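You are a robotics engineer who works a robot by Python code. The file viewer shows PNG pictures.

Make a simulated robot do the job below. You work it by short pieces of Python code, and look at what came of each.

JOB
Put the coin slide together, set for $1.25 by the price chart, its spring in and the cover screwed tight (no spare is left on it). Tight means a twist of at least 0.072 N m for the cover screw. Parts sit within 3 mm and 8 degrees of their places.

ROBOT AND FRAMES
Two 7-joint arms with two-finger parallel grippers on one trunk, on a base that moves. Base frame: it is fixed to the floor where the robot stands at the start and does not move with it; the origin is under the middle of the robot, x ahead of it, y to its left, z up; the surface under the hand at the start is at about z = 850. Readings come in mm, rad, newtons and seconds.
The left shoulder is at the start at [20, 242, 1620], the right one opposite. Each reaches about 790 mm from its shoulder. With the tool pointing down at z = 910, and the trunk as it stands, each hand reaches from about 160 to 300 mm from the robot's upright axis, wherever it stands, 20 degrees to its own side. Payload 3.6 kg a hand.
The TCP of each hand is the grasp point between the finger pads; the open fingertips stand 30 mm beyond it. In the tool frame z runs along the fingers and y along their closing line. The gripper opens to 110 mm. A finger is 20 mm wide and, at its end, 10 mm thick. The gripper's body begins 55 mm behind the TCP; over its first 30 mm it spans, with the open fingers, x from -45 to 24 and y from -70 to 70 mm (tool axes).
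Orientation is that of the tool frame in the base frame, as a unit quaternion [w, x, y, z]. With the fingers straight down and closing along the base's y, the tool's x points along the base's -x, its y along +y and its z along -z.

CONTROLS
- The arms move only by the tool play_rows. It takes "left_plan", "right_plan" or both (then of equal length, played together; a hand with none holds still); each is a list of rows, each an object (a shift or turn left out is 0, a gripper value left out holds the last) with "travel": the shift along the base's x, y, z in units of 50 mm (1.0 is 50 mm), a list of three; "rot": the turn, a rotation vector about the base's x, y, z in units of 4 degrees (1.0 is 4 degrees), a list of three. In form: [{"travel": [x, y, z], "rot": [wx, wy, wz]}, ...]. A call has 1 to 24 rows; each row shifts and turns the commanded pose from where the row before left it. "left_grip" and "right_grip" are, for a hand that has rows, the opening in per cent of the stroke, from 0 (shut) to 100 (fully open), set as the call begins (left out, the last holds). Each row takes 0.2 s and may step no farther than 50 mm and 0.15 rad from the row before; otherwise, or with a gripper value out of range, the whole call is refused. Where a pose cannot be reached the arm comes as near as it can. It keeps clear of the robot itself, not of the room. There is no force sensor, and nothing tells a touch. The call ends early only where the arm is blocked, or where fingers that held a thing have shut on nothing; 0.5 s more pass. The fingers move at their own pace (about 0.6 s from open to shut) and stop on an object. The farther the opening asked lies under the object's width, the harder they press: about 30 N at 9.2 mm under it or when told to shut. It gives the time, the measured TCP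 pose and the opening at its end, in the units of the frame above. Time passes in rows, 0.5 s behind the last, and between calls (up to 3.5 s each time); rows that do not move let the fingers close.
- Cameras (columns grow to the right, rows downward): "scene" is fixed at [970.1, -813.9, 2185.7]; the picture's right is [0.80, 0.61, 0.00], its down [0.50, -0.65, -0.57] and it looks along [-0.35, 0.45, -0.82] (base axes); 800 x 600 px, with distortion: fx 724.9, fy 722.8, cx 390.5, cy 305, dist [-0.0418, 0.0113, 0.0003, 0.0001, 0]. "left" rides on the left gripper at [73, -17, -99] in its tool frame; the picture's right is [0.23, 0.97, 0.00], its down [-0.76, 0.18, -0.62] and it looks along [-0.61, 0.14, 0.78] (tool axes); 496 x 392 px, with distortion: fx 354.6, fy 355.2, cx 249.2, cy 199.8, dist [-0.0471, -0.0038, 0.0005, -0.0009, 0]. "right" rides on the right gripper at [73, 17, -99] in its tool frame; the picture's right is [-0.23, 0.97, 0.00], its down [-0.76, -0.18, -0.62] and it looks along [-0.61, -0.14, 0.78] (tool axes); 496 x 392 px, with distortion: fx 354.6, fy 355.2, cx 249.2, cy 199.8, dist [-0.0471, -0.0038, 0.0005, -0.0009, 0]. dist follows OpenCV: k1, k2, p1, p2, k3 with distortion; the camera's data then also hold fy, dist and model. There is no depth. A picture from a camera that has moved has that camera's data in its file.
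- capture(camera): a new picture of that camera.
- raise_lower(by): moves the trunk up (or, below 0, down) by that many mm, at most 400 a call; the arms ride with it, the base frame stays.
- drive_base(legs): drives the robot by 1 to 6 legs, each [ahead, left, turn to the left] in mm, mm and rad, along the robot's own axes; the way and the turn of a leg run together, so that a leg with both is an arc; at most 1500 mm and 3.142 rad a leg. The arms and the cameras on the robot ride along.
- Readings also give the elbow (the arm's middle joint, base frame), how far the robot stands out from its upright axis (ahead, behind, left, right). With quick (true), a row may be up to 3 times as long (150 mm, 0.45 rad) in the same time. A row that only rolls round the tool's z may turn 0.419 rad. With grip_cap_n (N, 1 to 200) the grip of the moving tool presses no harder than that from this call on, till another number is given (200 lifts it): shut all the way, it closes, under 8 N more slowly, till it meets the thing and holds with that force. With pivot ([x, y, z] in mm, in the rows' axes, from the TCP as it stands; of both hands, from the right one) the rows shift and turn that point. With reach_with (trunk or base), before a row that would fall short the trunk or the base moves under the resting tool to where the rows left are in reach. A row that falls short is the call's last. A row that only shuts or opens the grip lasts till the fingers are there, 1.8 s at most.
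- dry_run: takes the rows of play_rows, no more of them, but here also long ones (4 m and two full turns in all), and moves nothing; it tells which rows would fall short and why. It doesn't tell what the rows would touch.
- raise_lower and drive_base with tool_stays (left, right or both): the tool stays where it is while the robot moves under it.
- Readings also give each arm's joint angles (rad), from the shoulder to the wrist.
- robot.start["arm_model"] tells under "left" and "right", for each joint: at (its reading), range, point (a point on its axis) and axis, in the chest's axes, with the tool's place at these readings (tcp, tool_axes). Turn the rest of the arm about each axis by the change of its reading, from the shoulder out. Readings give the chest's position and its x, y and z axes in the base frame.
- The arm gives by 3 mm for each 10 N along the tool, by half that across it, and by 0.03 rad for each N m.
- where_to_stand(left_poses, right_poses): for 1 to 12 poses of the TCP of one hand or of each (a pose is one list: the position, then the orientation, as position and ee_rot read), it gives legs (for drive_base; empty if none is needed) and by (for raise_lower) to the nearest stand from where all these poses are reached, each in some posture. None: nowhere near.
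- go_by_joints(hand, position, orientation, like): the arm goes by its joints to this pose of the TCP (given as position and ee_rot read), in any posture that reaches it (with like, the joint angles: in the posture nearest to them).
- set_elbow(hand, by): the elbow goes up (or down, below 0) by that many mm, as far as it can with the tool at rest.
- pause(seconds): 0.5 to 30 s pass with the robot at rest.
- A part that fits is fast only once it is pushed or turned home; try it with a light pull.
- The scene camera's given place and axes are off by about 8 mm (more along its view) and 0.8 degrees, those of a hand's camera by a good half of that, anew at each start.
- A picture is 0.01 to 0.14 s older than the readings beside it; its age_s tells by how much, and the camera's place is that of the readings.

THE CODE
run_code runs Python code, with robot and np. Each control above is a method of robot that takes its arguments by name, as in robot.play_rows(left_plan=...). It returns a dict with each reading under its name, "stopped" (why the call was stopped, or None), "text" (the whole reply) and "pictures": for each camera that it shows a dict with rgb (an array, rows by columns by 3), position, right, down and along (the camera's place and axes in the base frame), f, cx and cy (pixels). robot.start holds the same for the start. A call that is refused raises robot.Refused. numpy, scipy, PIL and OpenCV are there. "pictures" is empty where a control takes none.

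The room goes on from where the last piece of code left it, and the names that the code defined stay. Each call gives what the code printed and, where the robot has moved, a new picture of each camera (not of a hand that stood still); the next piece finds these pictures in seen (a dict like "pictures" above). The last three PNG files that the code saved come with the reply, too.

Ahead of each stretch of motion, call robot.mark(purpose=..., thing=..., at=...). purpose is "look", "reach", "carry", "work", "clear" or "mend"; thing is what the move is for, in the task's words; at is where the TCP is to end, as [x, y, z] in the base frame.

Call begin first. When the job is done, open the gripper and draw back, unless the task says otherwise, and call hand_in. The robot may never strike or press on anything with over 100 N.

Request:
begin()

```text
The code runs in /workdir/runs/start0.
time_s: 0.0
left_position: [406.6, 64.8, 1202.7]
left_ee_rot: [0.0, -0.001, 1.0, 0.001]
left_gripper_width: 110.1
left_joint angles: [0.428, 0.007, -0.609, 1.487, 1.107, -2.318, 1.484]
left_elbow: [170.6, 225.6, 1344.5]
right_position: [232.5, -528.0, 1170.7]
right_ee_rot: [-0.001, 0.0, 1.0, 0.0]
right_gripper_width: 109.9
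right_joint angles: [-0.469, 0.848, 0.278, 1.7, 1.401, -1.674, 0.421]
right_elbow: [-44.7, -481.4, 1430.3]
trunk travel left (down, up): [-733.0, 30.0]
robot x, y, heading: [-2.5, -1.3, -0.003]
stands out: [456.0, 270.0, 306.0, 598.0]
chest position: [-0.6, -0.2, 1619.9]
chest axes: [[1.0, 0.0, -0.0004], [0.0, 1.0, 0.0002], [0.0004, -0.0002, 1.0]]
at 0 s; pictures: scene, right, left
```

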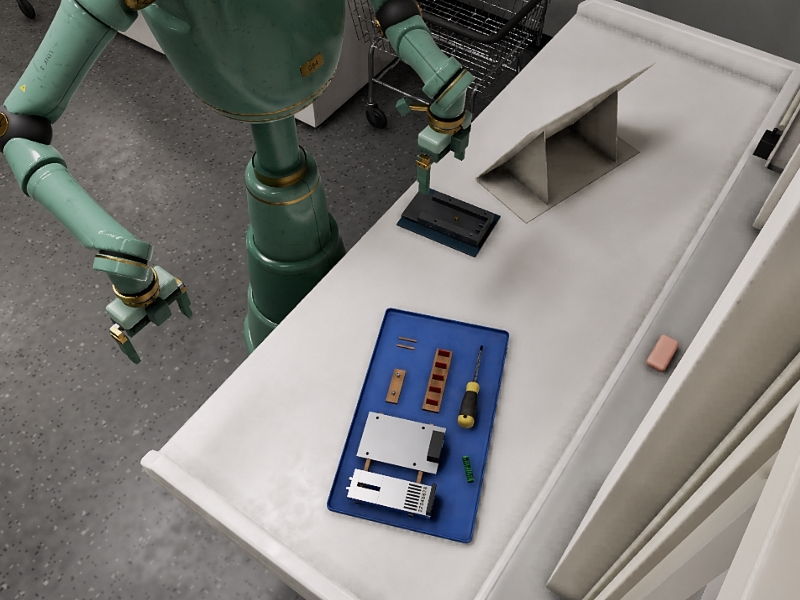

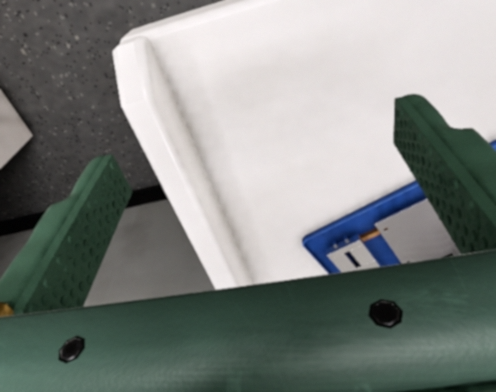

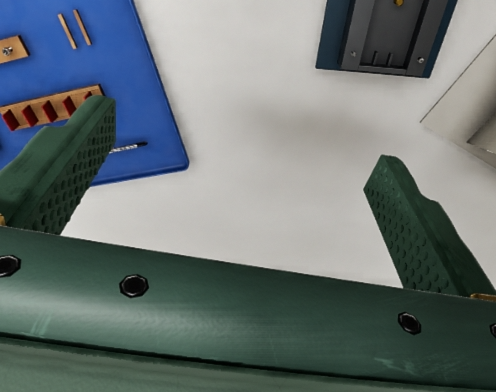

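```python
import cv2, os, json
from PIL import Image
print(robot.start.keys())
for k,v in robot.start.items():
    if k not in('pictures',): print(k, v)
for c,p in robot.start['pictures'].items():
    print(c,{k:v for k,v in p.items() if k!='rgb'})
S=robot.start['pictures']['scene']
def crop(p,box,s,name):
    im=p['rgb'] if isinstance(p,dict) else p
    x0,y0,x1,y1=box
    c=cv2.resize(im[y0:y1,x0:x1],None,fx=s,fy=s,interpolation=cv2.INTER_CUBIC)
    Image.fromarray(c).save(name)
crop(S,(310,295,530,555),4,'a.png')
crop(S,(380,50,680,270),4,'b.png')
crop(robot.start['pictures']['left'],(0,0,496,250),2.5,'c.png')
print(os.getcwd(), os.listdir('.'))
```

```text
dict_keys(['stopped', 'text', 'time_s', 'left_position', 'left_ee_rot', 'left_gripper_width', 'left_joint angles', 'left_elbow', 'right_position', 'right_ee_rot', 'right_gripper_width', 'right_joint angles', 'right_elbow', 'trunk travel left (down, up)', 'robot x, y, heading', 'stands out', 'chest position', 'chest axes', 'pictures', 'arm_model'])
stopped None
text time_s: 0.0
left_position: [406.6, 64.8, 1202.7]
left_ee_rot: [0.0, -0.001, 1.0, 0.001]
left_gripper_width: 110.1
left_joint angles: [0.428, 0.007, -0.609, 1.487, 1.107, -2.318, 1.484]
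left_elbow: [170.6, 225.6, 1344.5]
right_position: [232.5, -528.0, 1170.7]
right_ee_rot: [-0.001, 0.0, 1.0, 0.0]
right_gripper_width: 109.9
right_joint angles: [-0.469, 0.848, 0.278, 1.7, 1.401, -1.674, 0.421]
right_elbow: [-44.7, -481.4, 1430.3]
trunk travel left (down, up): [-733.0, 30.0]
robot x, y, heading: [-2.5, -1.3, -0.003]
stands out: [456.0, 270.0, 306.0, 598.0]
chest position: [-0.6, -0.2, 1619.9]
chest axes: [[1.0, 0.0, -0.0004], [0.0, 1.0, 0.0002], [0.0004, -0.0002, 1.0]]
time_s 0.0
left_position [406.6, 64.8, 1202.7]
left_ee_rot [0.0, -0.001, 1.0, 0.001]
left_gripper_width 110.1
left_joint angles [0.428, 0.007, -0.609, 1.487, 1.107, -2.318, 1.484]
left_elbow [170.6, 225.6, 1344.5]
right_position [232.5, -528.0, 1170.7]
right_ee_rot [-0.001, 0.0, 1.0, 0.0]
right_gripper_width 109.9
right_joint angles [-0.469, 0.848, 0.278, 1.7, 1.401, -1.674, 0.421]
right_elbow [-44.7, -481.4, 1430.3]
trunk travel left (down, up) [-733.0, 30.0]
robot x, y, heading [-2.5, -1.3, -0.003]
stands out [456.0, 270.0, 306.0, 598.0]
chest position [-0.6, -0.2, 1619.9]
chest axes [[1.0, 0.0, -0.0004], [0.0, 1.0, 0.0002], [0.0004, -0.0002, 1.0]]
arm_model {'left': {'at': [0.42813, 0.00663, -0.60912, 1.48685, 1.10671, -2.31815, 1.48388], 'range': [[-1.15192, 2.96706], [-0.40143, 2.56563], [-2.56563, 2.56563], [0.03491, 2.51327], [-2.86234, 2.86234], [-2.86234, 2.86234], [-3.00197, 3.00197]], 'point': [[19.6, 174.0, 0.2], [19.6, 242.0, 0.2], [58.5, 242.7, -84.9], [171.0, 227.4, -273.8], [253.1, 176.5, -277.1], [405.9, 64.9, -226.2], [405.9, 64.9, -281.2]], 'axis': [[0.0, -1.0, 0.0002], [0.9096, 0.0001, 0.4154], [-0.4154, -0.0065, 0.9096], [-0.5182, -0.8201, -0.2425], [-0.7798, 0.5696, -0.2598], [-0.8629, -0.0752, 0.4998], [-0.0004, 0.0001, 1.0]], 'slides': [False, False, False, False, False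, False, False], 'tcp': [405.9, 64.9, -416.2], 'tool_axes': [[-1.0, -0.0001, -0.0004], [-0.0001, 1.0, -0.0001], [0.0004, -0.0001, -1.0]]}, 'right': {'at': [-0.46984, 0.84875, 0.27838, 1.69943, 1.4008, -1.67377, 0.42132], 'range': [[-1.15192, 2.96706], [-0.40143, 2.56563], [-2.56563, 2.56563], [0.03491, 2.51327], [-2.86234, 2.86234], [-2.86234, 2.86234], [-3.00197, 3.00197]], 'point': [[19.6, -173.3, 0.3], [19.6, -241.4, 0.3], [-8.4, -311.6, -54.8], [-46.0, -480.8, -190.9], [39.4, -511.0, -224.8], [231.5, -527.4, -258.9], [231.5, -527.4, -313.9]], 'axis': [[0.0, -1.0, 0.0002], [-0.8917, 0.0001, 0.4526], [-0.2991, -0.7506, -0.5892], [0.0816, -0.6353, 0.7679], [0.9812, -0.0839, -0.1737], [0.3536, -0.7902, -0.5005], [-0.0005, 0.0002, -1.0]], 'slides': [False, False, False, False, False, False, False], 'tcp': [231.4, -527.4, -448.9], 'tool_axes': [[-1.0, 0.0005, 0.0005], [0.0005, 1.0, 0.0002], [-0.0005, 0.0002, -1.0]]}}
scene {'position': array([ 970.1, -813.9, 2185.7]), 'right': array([0.7957, 0.6057, 0.    ]), 'down': array([ 0.4973, -0.6534, -0.5707]), 'along': array([-0.3457,  0.4541, -0.8211]), 'f': 724.9, 'cx': 390.5, 'cy': 305.0, 'fy': 722.8, 'dist': array([-0.0418,  0.0113,  0.0003,  0.0001,  0.    ]), 'model': 'radial', 'age_s': 0.095}
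right {'position': array([ 159.7, -509.2, 1268.5]), 'right': array([2.282e-01, 9.736e-01, 2.000e-04]), 'down': array([ 0.7628, -0.1788,  0.6214]), 'along': array([ 0.605 , -0.1417, -0.7835]), 'f': 354.6, 'cx': 249.2, 'cy': 199.8, 'fy': 355.2, 'dist': array([-0.0471, -0.0038,  0.0005, -0.0009,  0.    ]), 'model': 'radial', 'age_s': 0.074}
left {'position': array([ 333.1,   46.8, 1302.7]), 'right': array([-0.228 ,  0.9736,  0.0023]), 'down': array([0.7617, 0.177 , 0.6234]), 'along': array([ 0.6065,  0.1438, -0.782 ]), 'f': 354.6, 'cx': 249.2, 'cy': 199.8, 'fy': 355.2, 'dist': array([-0.0471, -0.0038,  0.0005, -0.0009,  0.    ]), 'model': 'radial', 'age_s': 0.078}
/workdir/runs/start0 ['now.json', '.link', '.new', 'a.png', '.mark', 'c.png', '.shown', 'printed.txt', 'pics', 'b.png']
at 0 s; pictures: a.png, b.png, c.png
```

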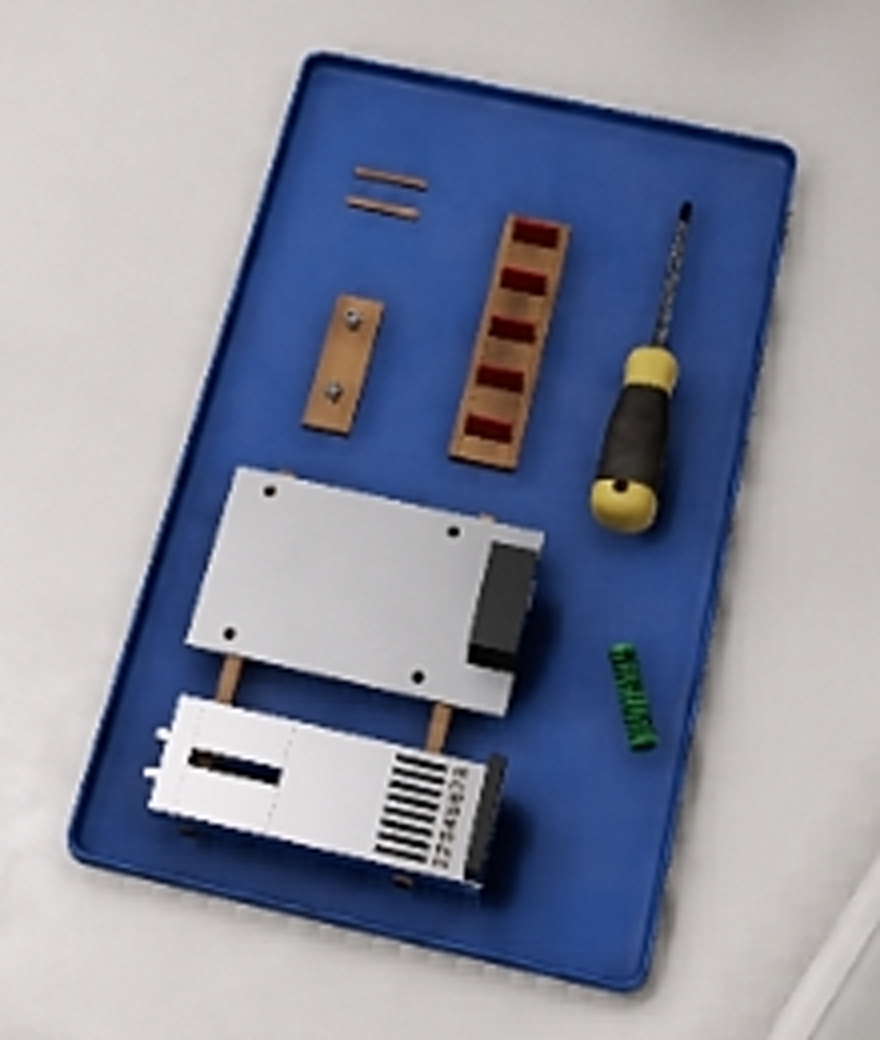

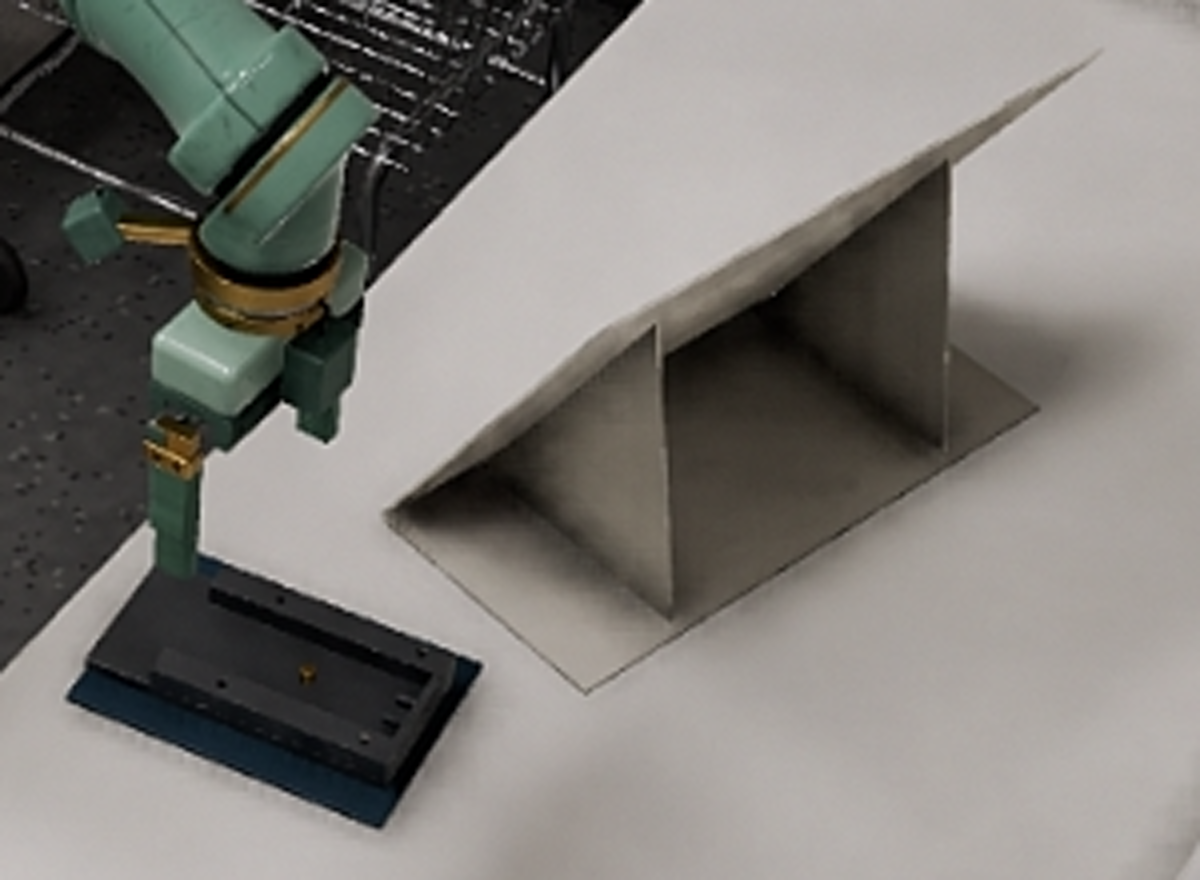

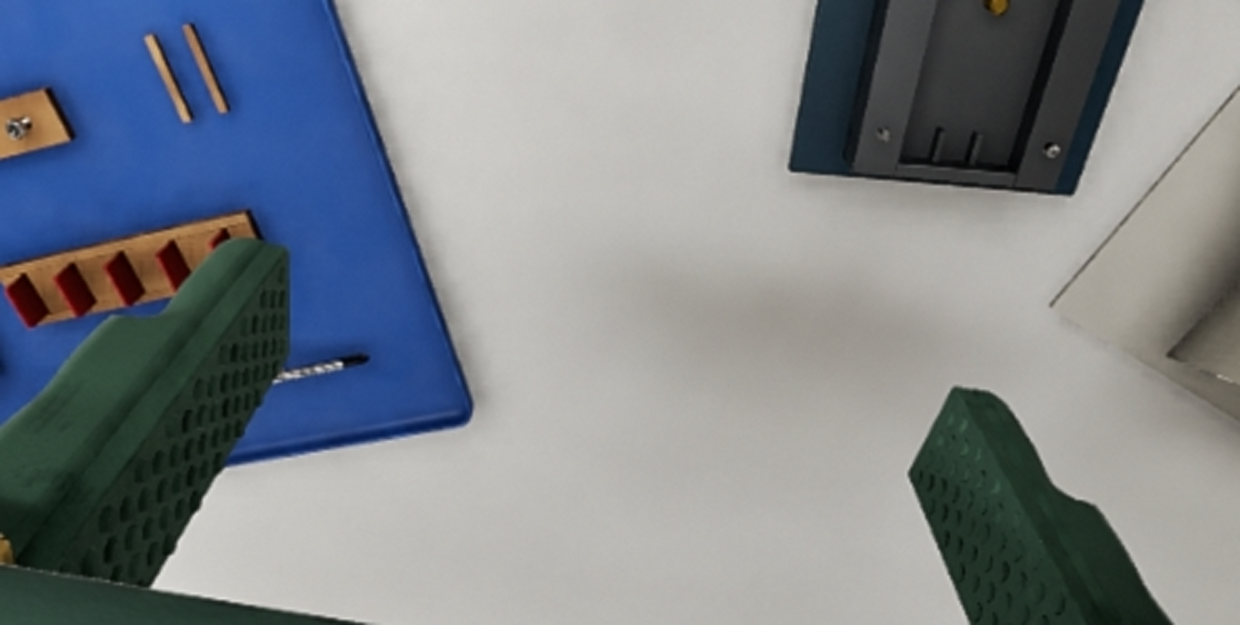

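```python
from scipy.spatial.transform import Rotation as Rot
np.set_printoptions(precision=2,suppress=True,linewidth=160)
def Kof(p): return np.array([[p['f'],0,p['cx']],[0,p.get('fy',p['f']),p['cy']],[0,0,1.]])
def Rof(p):
    R=np.array([p['right'],p['down'],p['along']]).T
    u,s,vt=np.linalg.svd(R); return u@vt
def ray(p,uv):
    n=cv2.undistortPoints(np.array([[uv]],float),Kof(p),np.array(p['dist'],float))[0,0]
    d=Rof(p)@np.array([n[0],n[1],1]); return d/np.linalg.norm(d)
def bp(p,uv,z):
    d=ray(p,uv); o=np.array(p['position'],float); return o+d*(z-o[2])/d[2]
def proj(p,X):
    X=np.atleast_2d(np.array(X,float)); Xc=(X-p['position'])@Rof(p)
    uv,_=cv2.projectPoints(Xc,np.zeros(3),np.zeros(3),Kof(p),np.array(p['dist'],float)); return uv[:,0].squeeze()
def tri(obs):
    A=np.zeros((3,3));b=np.zeros(3)
    for p,uv in obs:
        d=ray(p,uv);M=np.eye(3)-np.outer(d,d);A+=M;b+=M@p['position']
    X=np.linalg.solve(A,b)
    return X,[np.round(proj(p,X)-np.array(uv),1).tolist() for p,uv in obs]
def ortho(p,x0,x1,y0,y1,z,s,name=None,grid=None):
    # top-down: up = +x, left = +y
    xs=x1-(np.arange(int((x1-x0)*s))+.5)/s; ys=y1-(np.arange(int((y1-y0)*s))+.5)/s
    X,Y=np.meshgrid(xs,ys,indexing='ij')
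    P=np.stack([X,Y,np.full_like(X,z)],-1).reshape(-1,3)
    Xc=(P-p['position'])@Rof(p); x=Xc[:,0]/Xc[:,2]; y=Xc[:,1]/Xc[:,2]
    k1,k2,p1,p2,k3=p['dist']; r2=x*x+y*y; f=1+k1*r2+k2*r2*r2
    xd=x*f+2*p1*x*y+p2*(r2+2*x*x); yd=y*f+p1*(r2+2*y*y)+2*p2*x*y
    u=(xd*p['f']+p['cx']); v=(yd*p['fy']+p['cy']); bad=(r2>2)|(Xc[:,2]<1); u[bad]=-9; v[bad]=-9
    im=cv2.remap(p['rgb'],u.reshape(X.shape).astype('f4'),v.reshape(X.shape).astype('f4'),cv2.INTER_CUBIC)
    if grid:
        for gx in np.arange(np.ceil(x0/grid)*grid,x1,grid):
            r=int((x1-gx)*s); cv2.line(im,(0,r),(12,r),(255,255,0),1); cv2.putText(im,str(int(gx)),(14,r+4),0,.4,(255,255,0),1)
            for gy in np.arange(np.ceil(y0/grid)*grid,y1,grid):
                c=int((y1-gy)*s); cv2.circle(im,(c,r),1,(255,255,0),-1)
        for gy in np.arange(np.ceil(y0/grid)*grid,y1,grid):
            c=int((y1-gy)*s); cv2.line(im,(c,0),(c,12),(255,255,0),1); cv2.putText(im,str(int(gy)),(c-14,24),0,.4,(255,255,0),1)
    if name: Image.fromarray(im).save(name)
    return im
L0=robot.start['pictures']['left']; R0=robot.start['pictures']['right']
for n,uv in dict(chartA=(476,178),chartB=(526.5,223),chartC=(640,152),matA=(397,224),matB=(475,257),matC=(500.5,216),trayA=(388,308),trayB=(509,331),trayC=(471,543),trayD=(327,510)).items():
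    print(n,bp(S,uv,850))
print(tri([(S,(475,257)),(L0,(316,68))]))
print(tri([(S,(500.5,216)),(L0,(430,78))]))
print(tri([(S,(526.5,223)),(L0,(420,122))]))
print(tri([(S,(481.5,345.5)),(L0,(147,143))]))
ortho(S,150,800,-550,600,850,1.1,'a.png',grid=50)
```

```text
chartA [341.36 373.65 850.  ]
chartB [523.86 320.47 850.  ]
chartC [634.01 719.9  850.  ]
matA [274.45 126.07 850.  ]
matB [482.47 155.12 850.  ]
matC [461.08 301.22 850.  ]
trayA [408.29 -85.12 850.  ]
trayB [656.56  26.71 850.  ]
trayC [ 847.88 -409.79  850.  ]
trayD [ 597.84 -522.02  850.  ]
(array([468.61, 175.86, 816.31]), [[-1.4, 0.6], [1.6, 2.2]])
(array([443.34, 340.71, 803.33]), [[0.1, -0.1], [-0.2, -0.2]])
(array([508.83, 360.1 , 804.86]), [[0.3, -0.3], [-0.5, -0.4]])
(array([624.4 , -38.18, 839.63]), [[-1.5, 0.5], [1.5, 1.9]])
at 0 s; pictures: a.png
```

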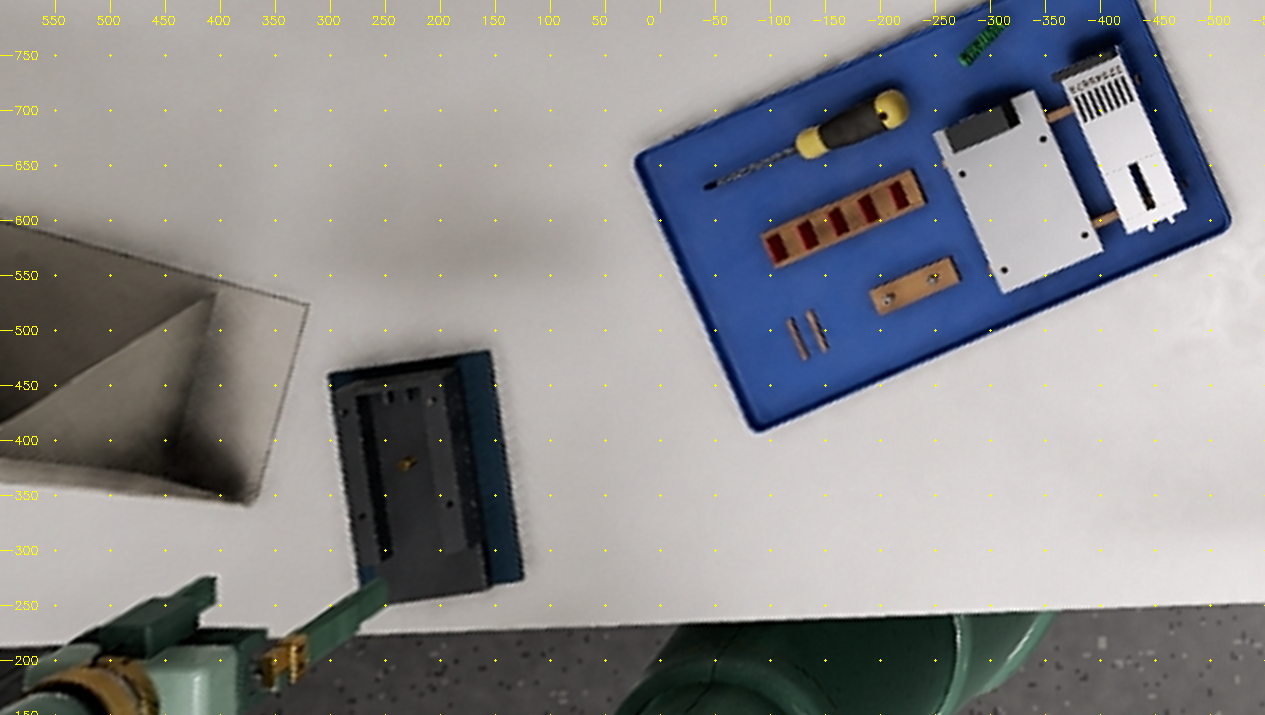

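```python
ortho(L0,150,800,-550,600,850,1.1,'a.png',grid=50)
ortho(R0,150,800,-850,300,850,1.1,'b.png',grid=50)
for n,uv in dict(matB=(316,68),matC=(430,78),chartB=(420,122),trayB=(188,169)).items(): print(n,bp(L0,uv,850))
print(bp(R0,(303,240),850))
for X in ([406.6,64.8-60,1172.7],[406.6,64.8+60,1172.7],[232.5,-528-60,1140.7],[232.5,-528+60,1140.7]): print(proj(S,X))
crop(S,(60,220,240,380),5,'c.png')
```

```text
matB [457.01 164.02 850.  ]
matC [433.21 313.68 850.  ]
chartB [493.32 332.76 850.  ]
trayB [646.86  25.26 850.  ]
[ 585.93 -517.38  850.  ]
[415.1  182.65]
[450.34 148.45]
[123.68 353.49]
[175.92 307.04]
at 0 s; pictures: a.png, b.png, c.png
```

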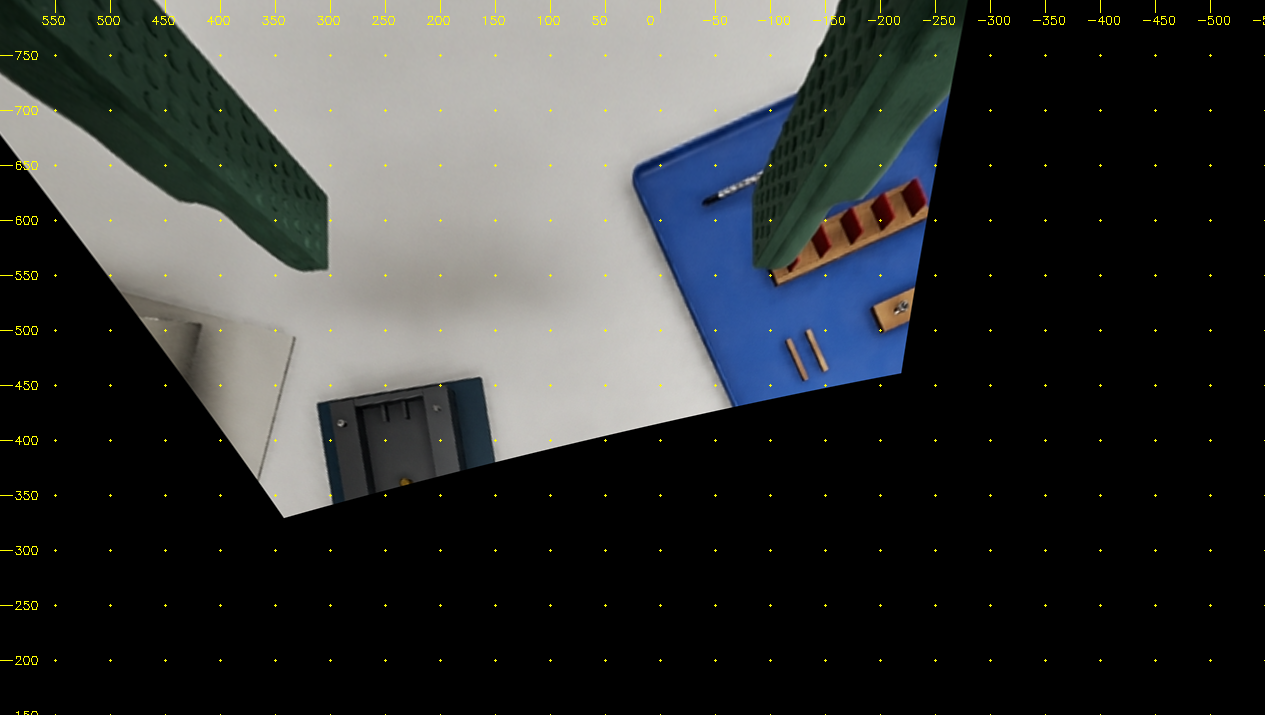

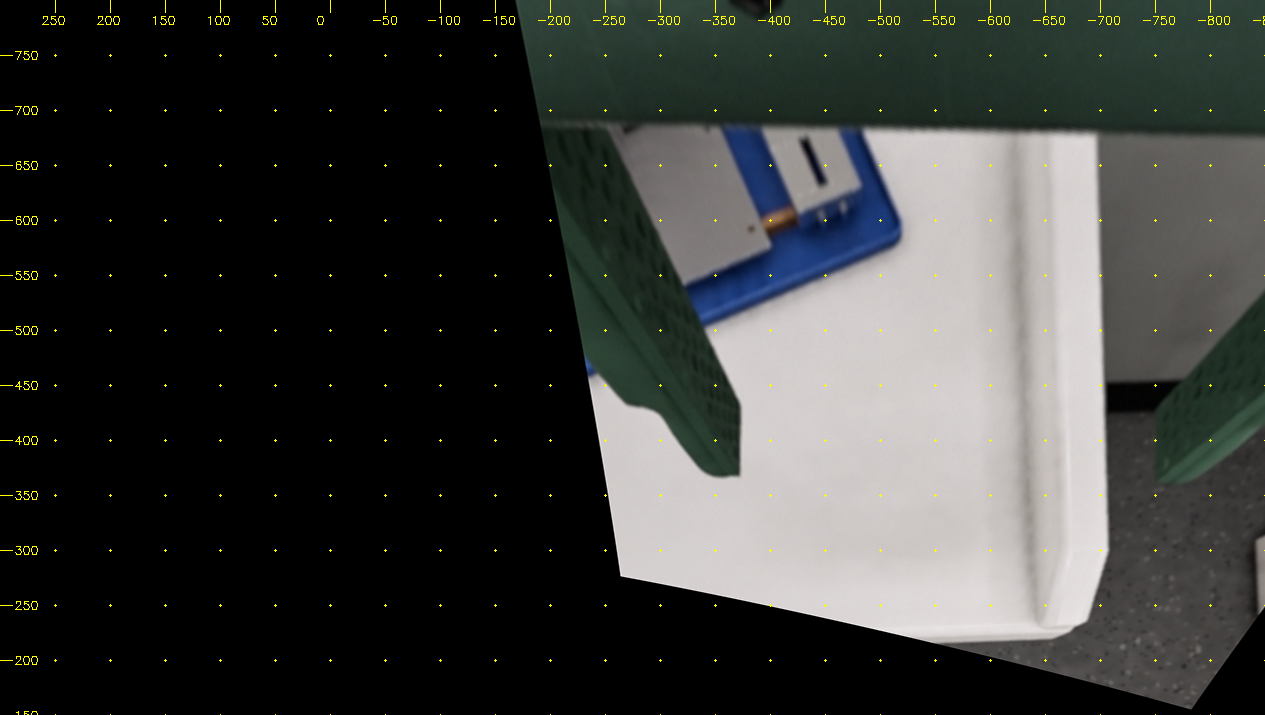

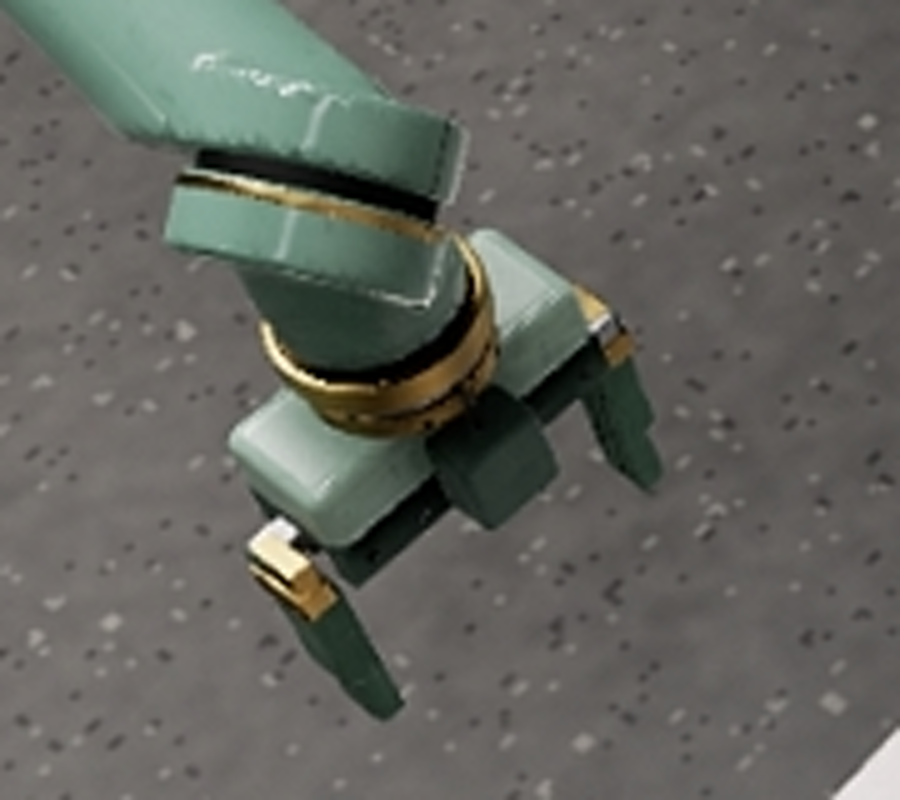

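```python
RD=np.array([[-1,0,0],[0,1,0],[0,0,-1.]])
def Rz(d): return Rot.from_euler('z',d,degrees=True).as_matrix()
def Ry(d): return Rot.from_euler('y',d,degrees=True).as_matrix()
def Rx(d): return Rot.from_euler('x',d,degrees=True).as_matrix()
def Rtool(yaw,pitch=0): return Rz(yaw)@Ry(-pitch)@RD   # pitch>0: fingers lean forward
def q_of(R): x,y,z,w=Rot.from_matrix(R).as_quat(); return [w,x,y,z]
def R_of(q): return Rot.from_quat([q[1],q[2],q[3],q[0]]).as_matrix()
def pose(p,R): return [float(v) for v in list(p)+q_of(R)]
def wts(**k):
    try:
        r=robot.where_to_stand(**k); return r['text']
    except robot.Refused as e: return 'REF '+str(e)
print('slide',wts(right_poses=[pose([660,-425,900],Rtool(24))]))
print('spring',wts(right_poses=[pose([750,-290,882],Rtool(-45))]))
print('housing R',wts(right_poses=[pose([330,230,910],Rtool(188))]))
print('both R',wts(right_poses=[pose([660,-425,900],Rtool(24)),pose([330,230,910],Rtool(188))]))
print('housing L',wts(left_poses=[pose([330,230,910],Rtool(8))]))
print('blank L',wts(left_poses=[pose([330,230,910],Rtool(8)),pose([570,-130,900],Rtool(24))]))
print('blank R',wts(right_poses=[pose([280,230,920],Rtool(8)),pose([570,-130,900],Rtool(24))]))
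print('driver R',wts(right_poses=[pose([680,-180,890],Rtool(114))]))
for z in (1000,1050,1075,1100): print(z,bp(S,(655.5,62.5),z),bp(S,(532,131),z))
```

```text
slide legs: [[75.0, -150.0, 0.0], [0.0, 0.0, 0.262]]
by: -400.0
spring legs: [[75.0, -75.0, 0.0], [0.0, 0.0, 1.047]]
by: -400.0
housing R legs: [[0.0, 75.0, 0.0]]
by: -500.0
both R legs: [[0.0, -75.0, 0.0], [0.0, 0.0, 0.524]]
by: -500.0
housing L legs: []
by: -200.0
blank L legs: [[75.0, -225.0, 0.0]]
by: -400.0
blank R legs: [[0.0, 75.0, 0.0]]
by: -500.0
driver R legs: [[0.0, 0.0, 0.524]]
by: -500.0
1000 [ 553.62  884.62 1000.  ] [ 432.11  454.4  1000.  ]
1050 [ 571.18  813.   1050.  ] [ 454.8   400.92 1050.  ]
1075 [ 579.96  777.19 1075.  ] [ 466.14  374.18 1075.  ]
1100 [ 588.74  741.37 1100.  ] [ 477.49  347.44 1100.  ]
at 0 s; pictures: scene
```

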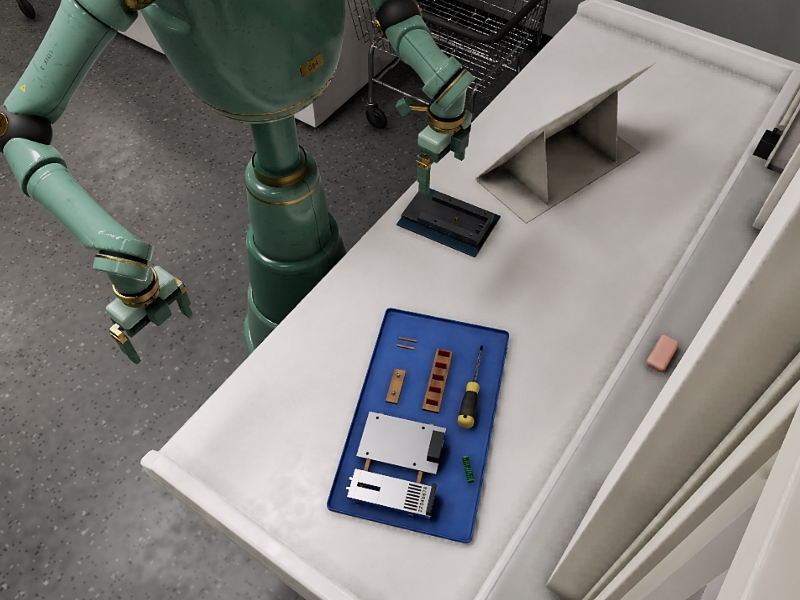

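```python
ST={'r':robot.start}
def cur(h):
    r=ST['r']; return np.array(r[h+'_position'],float), R_of(r[h+'_ee_rot'])
CAM={}
for h,p in (('left',L0),('right',R0)):
    P,R=cur(h); CAM[h]=(R.T@(p['position']-P), R.T@Rof(p)); print(h,CAM[h])
def vcam(h,P,R):
    t,Rc=CAM[h]; M=R@Rc; d=dict(L0); d.update(position=np.array(P)+R@t,right=M[:,0],down=M[:,1],along=M[:,2]); return d
A=np.array([311,386,852.]);D=np.array([423,790,852.]);up=np.array([.964*170,-.266*170,243])
ch=np.array([A,D,D+up,A+up]);cc=ch.mean(0);nn=np.array([-.79,.218,.574])
def look_pose(h,target,dirn,dist,uv,right_hint):
    # camera at target - dirn*dist; target appears at pixel uv
    dirn=np.array(dirn,float);dirn/=np.linalg.norm(dirn)
    c=np.array([(uv[0]-249.2)/354.6,(uv[1]-199.8)/355.2,1]);c/=np.linalg.norm(c)
    M=Rot.align_vectors([dirn,right_hint],[c,[1,0,0]],weights=[1e6,1])[0].as_matrix()
    t,Rc=CAM[h];R=M@Rc.T;return np.array(target)-dirn*dist-R@t,R
P,R=look_pose('left',cc,-nn,440,(262,122),[.266,.964,0])
print(P,R); v=vcam('left',P,R); uv=proj(v,ch);print(uv)
im=L0['rgb'].copy();cv2.polylines(im,[uv.astype(np.int32)],True,(255,0,0),1);Image.fromarray(im).save('a.png')
def mkrows(P0,R0_,wps,step=40,rstep=0.13,ease=True,nmin=1):
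    # wps: list of (P,R); one flowing path, corners rounded by the sampling
    pts=[(np.array(P0,float),R0_)]+[(np.array(p,float),r) for p,r in wps]
    L=[max(np.linalg.norm(b[0]-a[0])/step,Rot.from_matrix(b[1]@a[1].T).magnitude()/rstep,1e-6) for a,b in zip(pts,pts[1:])]
    T=sum(L);cum=np.r_[0,np.cumsum(L)]
    if ease and T>1.5:
        n=max(int(np.ceil(T+1)),nmin);w=np.ones(n);w[0]=w[-1]=.5
    else:
        n=max(int(np.ceil(T)),nmin);w=np.ones(n)
    ss=np.cumsum(w)/w.sum()*T; rows=[];pp,rr=pts[0]
    for s in ss:
        i=min(np.searchsorted(cum,s,side='right')-1,len(L)-1);f=min((s-cum[i])/L[i],1);a,b=pts[i],pts[i+1]
        p=a[0]+f*(b[0]-a[0]);r=Rot.from_rotvec(f*Rot.from_matrix(b[1]@a[1].T).as_rotvec()).as_matrix()@a[1]
        rows.append({'travel':((p-pp)/50).tolist(),'rot':(np.degrees(Rot.from_matrix(r@rr.T).as_rotvec())/4).tolist()});pp,rr=p,r
    return rows
rows=mkrows(*cur('left'),[(P,R)]);print(len(rows))
print(robot.dry_run(left_plan=rows)['text'])
PC,RC=P,R
```

```text
left (array([  73.54,  -17.65, -100.04]), array([[ 0.23, -0.76, -0.61],
       [ 0.97,  0.18,  0.14],
       [-0.  , -0.62,  0.78]]))
right (array([ 73.  ,  18.8 , -97.65]), array([[-0.23, -0.76, -0.61],
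       [ 0.97, -0.18, -0.14],
       [-0.  , -0.62,  0.78]]))
[ 210.82  627.16 1174.75] [[-0.75  0.48  0.46]
 [ 0.46  0.87 -0.16]
 [-0.47  0.09 -0.88]]
[[ 83.95  -5.19]
 [445.64  -7.81]
 [422.45 240.33]
 [103.37 236.79]]
16
every row is in reach
at 0 s; pictures: scene, a.png
```

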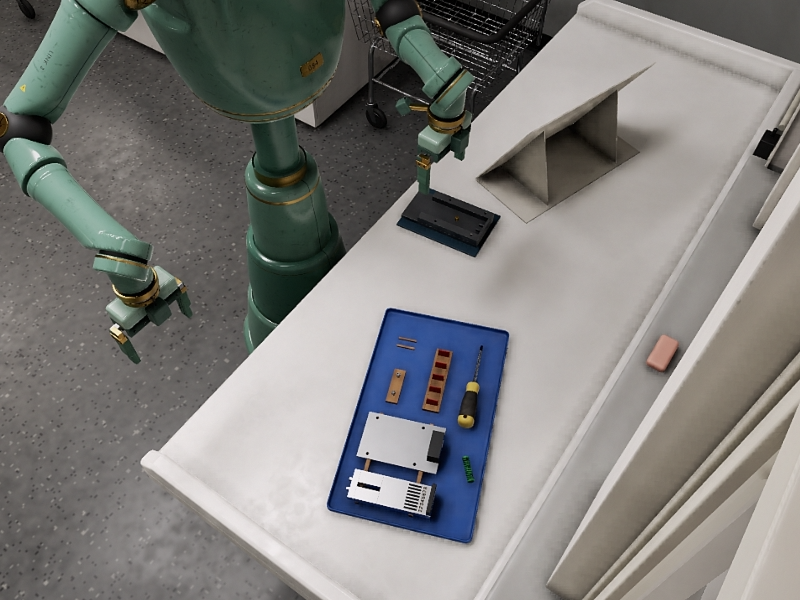

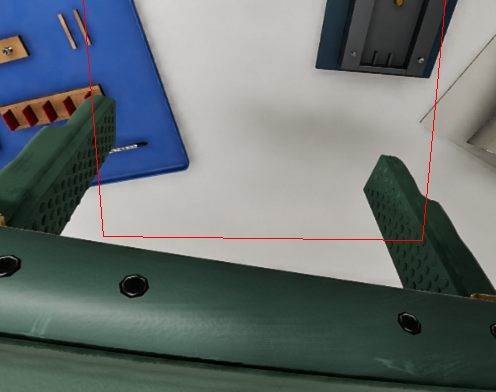

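```python
print(bp(S,(379,126),0))
for z in (500,700,850,1000,1100): print(z,bp(S,(490,38),z),bp(S,(545,2),z))
crop(S,(330,0,600,150),4,'a.png')
```

```text
[-580.1  1138.03    0.  ]
500 [-194.6  1347.53  500.  ] [-149.49 1689.41  500.  ]
700 [ -56.41 1091.09  700.  ] [ -16.66 1392.41  700.  ]
850 [ 47.22 898.76 850.  ] [  82.97 1169.65  850.  ]
1000 [ 150.86  706.42 1000.  ] [ 182.59  946.9  1000.  ]
1100 [ 219.96  578.2  1100.  ] [ 249.01  798.4  1100.  ]
at 0 s; pictures: a.png
```

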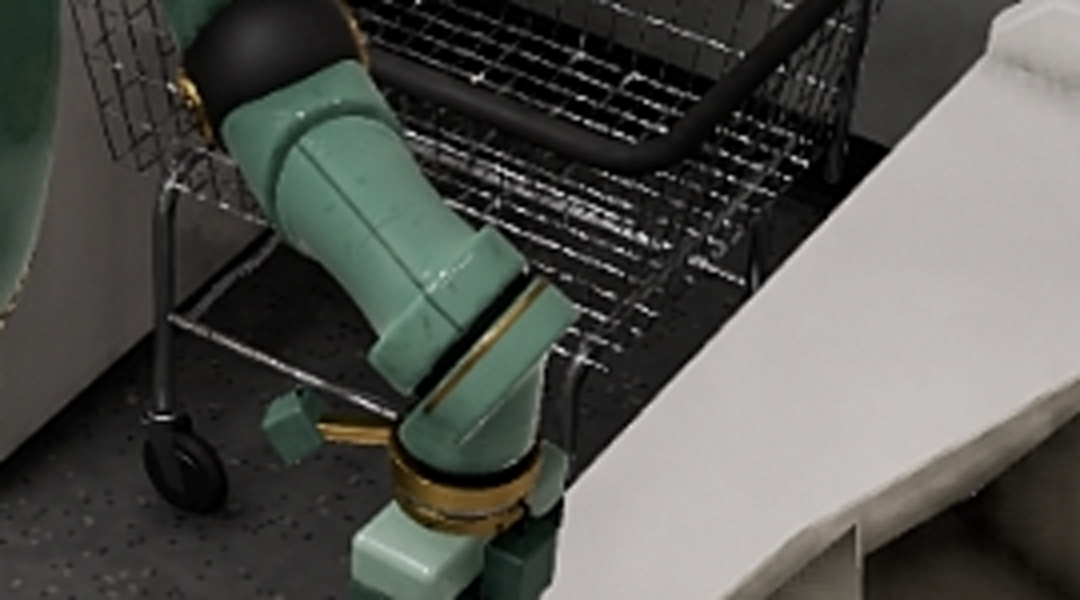

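```python
LOG=[]; PICS={}
def upd(r):
    ST['r']=r; LOG.append({k:v for k,v in r.items() if k not in('pictures','text')}); return r
def ypr(R):
    M=R@RD.T; e=Rot.from_matrix(M).as_euler('ZYX',degrees=True); return np.array([e[0],-e[1],e[2]])
def rep(r,hs=('left','right')):
    print('t',r['time_s'],'stopped',r['stopped'],'base',r['robot x, y, heading'],'chest',r['chest position'])
    for h in hs: print(' ',h,r[h+'_position'],ypr(R_of(r[h+'_ee_rot'])),'w',r[h+'_gripper_width'],'q',r[h+'_joint angles'])
robot.mark(purpose='look',thing='price chart',at=PC.tolist())
r=upd(robot.play_rows(left_plan=rows)); rep(r); print(r['text']); print(r['pictures'].keys())
p=r['pictures'].get('left') or robot.capture(camera='left')['pictures']['left']
PICS['chart1']=p
Image.fromarray(cv2.resize(p['rgb'][::-1,::-1],None,fx=3,fy=3,interpolation=cv2.INTER_CUBIC)).save('a.png')
```

```text
t 3.6 stopped None base [-2.5, -1.3, -0.003] chest [0.1, 0.5, 1619.8]
  left [209.1, 628.5, 1174.8] [-31.41  28.64   5.76] w 110.1 q [-0.73, 0.911, 0.506, 1.309, 1.957, -1.044, -1.087]
  right [232.5, -527.6, 1170.9] [ 0.   -0.11  0.  ] w 109.9 q [-0.469, 0.848, 0.278, 1.696, 1.4, -1.672, 0.421]
time_s: 3.6
left_position: [209.1, 628.5, 1174.8]
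left_ee_rot: [0.251, 0.25, 0.935, -0.02]
left_gripper_width: 110.1
left_joint angles: [-0.73, 0.911, 0.506, 1.309, 1.957, -1.044, -1.087]
left_elbow: [-85.2, 497.6, 1469.8]
right_position: [232.5, -527.6, 1170.9]
right_ee_rot: [-0.001, 0.0, 1.0, 0.0]
right_gripper_width: 109.9
right_joint angles: [-0.469, 0.848, 0.278, 1.696, 1.4, -1.672, 0.421]
right_elbow: [-41.6, -481.0, 1430.5]
left joints allow a turn about the tool's z of: [1.92, -4.712]
trunk travel left (down, up): [-733.0, 30.0]
robot x, y, heading: [-2.5, -1.3, -0.003]
stands out: [286.0, 270.0, 720.0, 597.0]
chest position: [0.1, 0.5, 1619.8]
chest axes: [[1.0, 0.0, -0.0004], [0.0, 1.0, -0.0001], [0.0004, 0.0001, 1.0]]
dict_keys([])
at 4 s; pictures: scene, left, a.png
```

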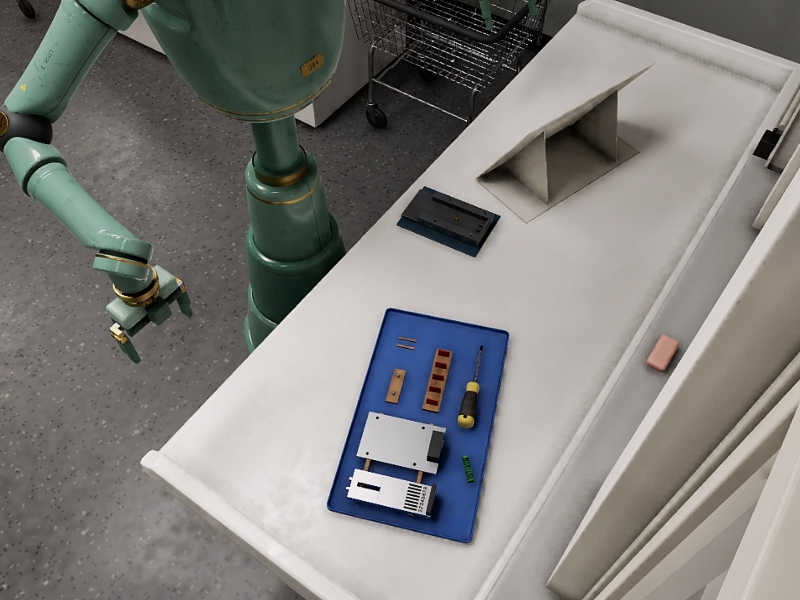

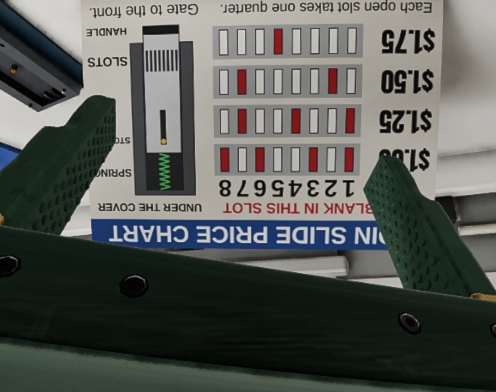

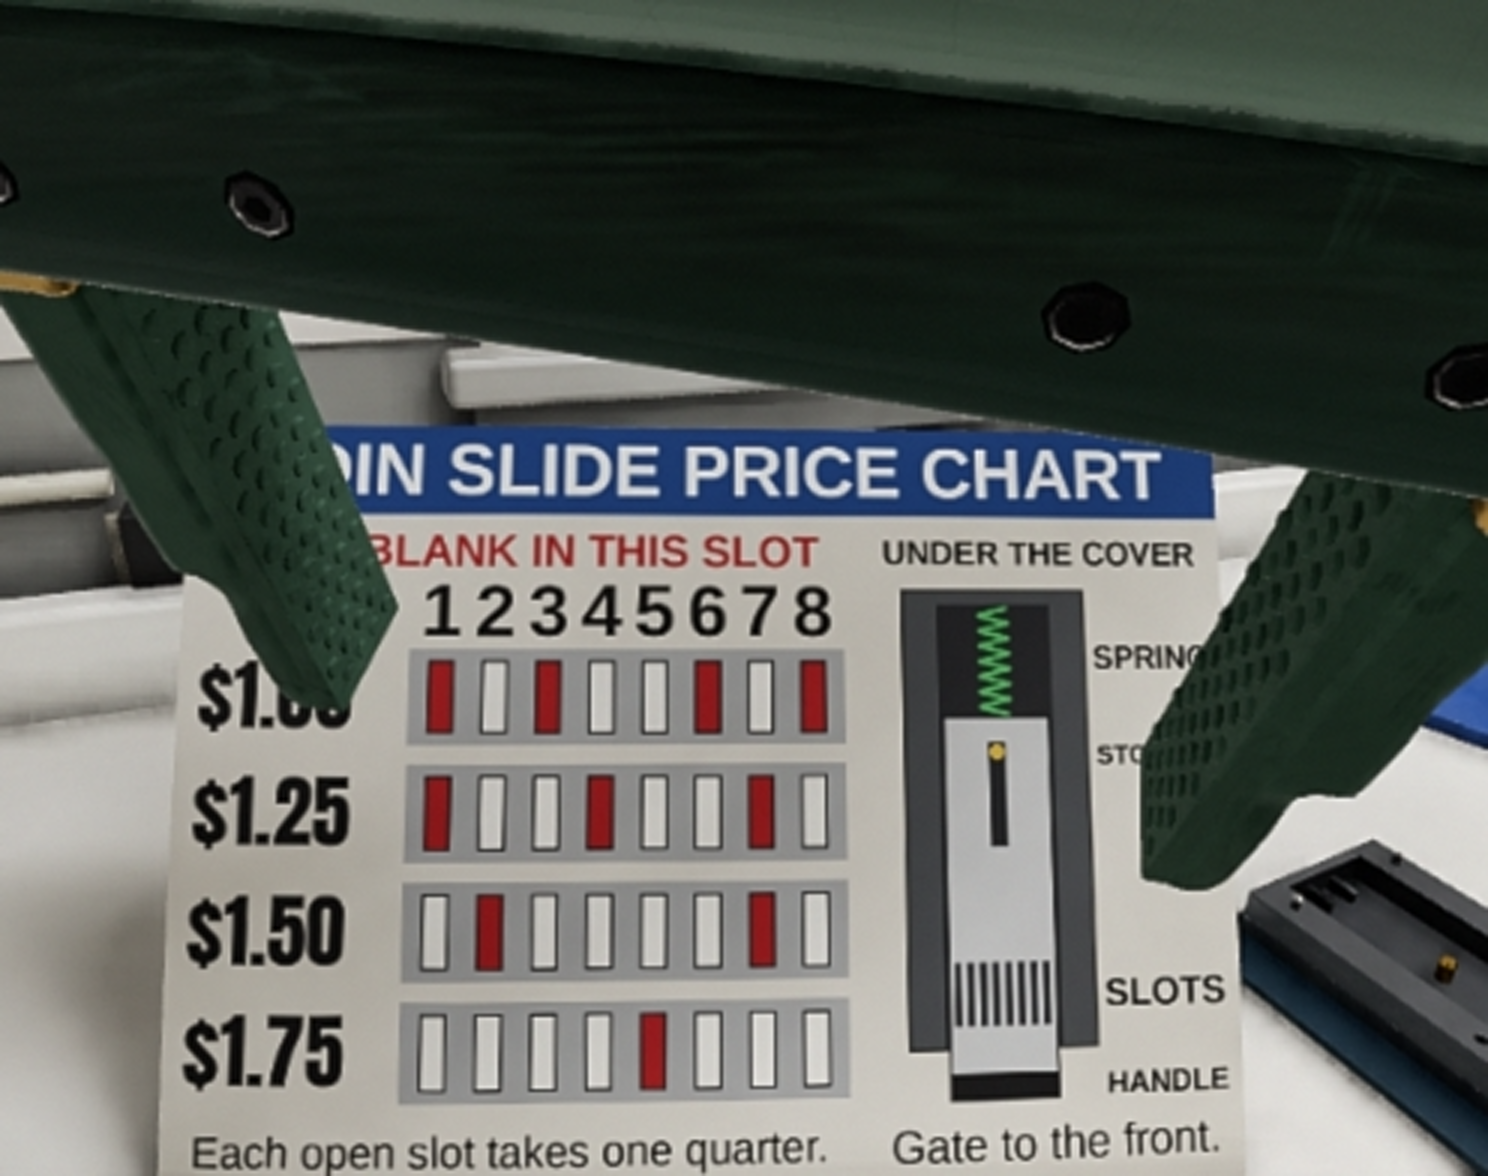

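```python
from scipy.optimize import least_squares
AM=robot.start['arm_model']
def fk(h,q,full=False):
    m=AM[h];R=np.eye(3);t=np.zeros(3);pts=[]
    for i in range(7):
        a=np.array(m['axis'][i]);a=a/np.linalg.norm(a);p=np.array(m['point'][i]);pts.append(R@p+t)
        Ri=cv2.Rodrigues(a*(q[i]-m['at'][i]))[0];ti=p-Ri@p
        t=R@ti+t;R=R@Ri
    P=R@np.array(m['tcp'])+t;RR=R@np.array(m['tool_axes']).T
    return (P,RR,pts) if full else (P,RR)
def fkw(h,r):
    P,R=fk(h,r[h+'_joint angles']);C=np.array(r['chest axes']).T
    return C@P+r['chest position'],C@R
P,R=fkw('left',r);print(P,ypr(R))
S1=seen['scene']
im=S1['rgb'].copy()
for z in range(200,1700,100):
    u=proj(S1,[0,0,z]);cv2.circle(im,tuple(int(a) for a in u),2,(255,0,0),-1);cv2.putText(im,str(z),(int(u[0])+4,int(u[1])),0,.35,(255,255,0),1)
for z,rad in ((850,100),(600,130),(1300,130),(1450,150)):
    u=proj(S1,[[rad*np.cos(a),rad*np.sin(a),z] for a in np.linspace(0,6.283,40)]);cv2.polylines(im,[u.astype(np.int32)],True,(255,0,255),1)
crop(im,(100,0,450,400),3,'a.png')
crop(PICS['chart1']['rgb'][::-1,::-1],(400,270,496,392),9,'b.png')
crop(S1,(385,175,515,265),9,'c.png')
```

```text
[ 209.18  628.13 1174.95] [-31.46  28.58   5.69]
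at 4 s; pictures: a.png, b.png, c.png
```

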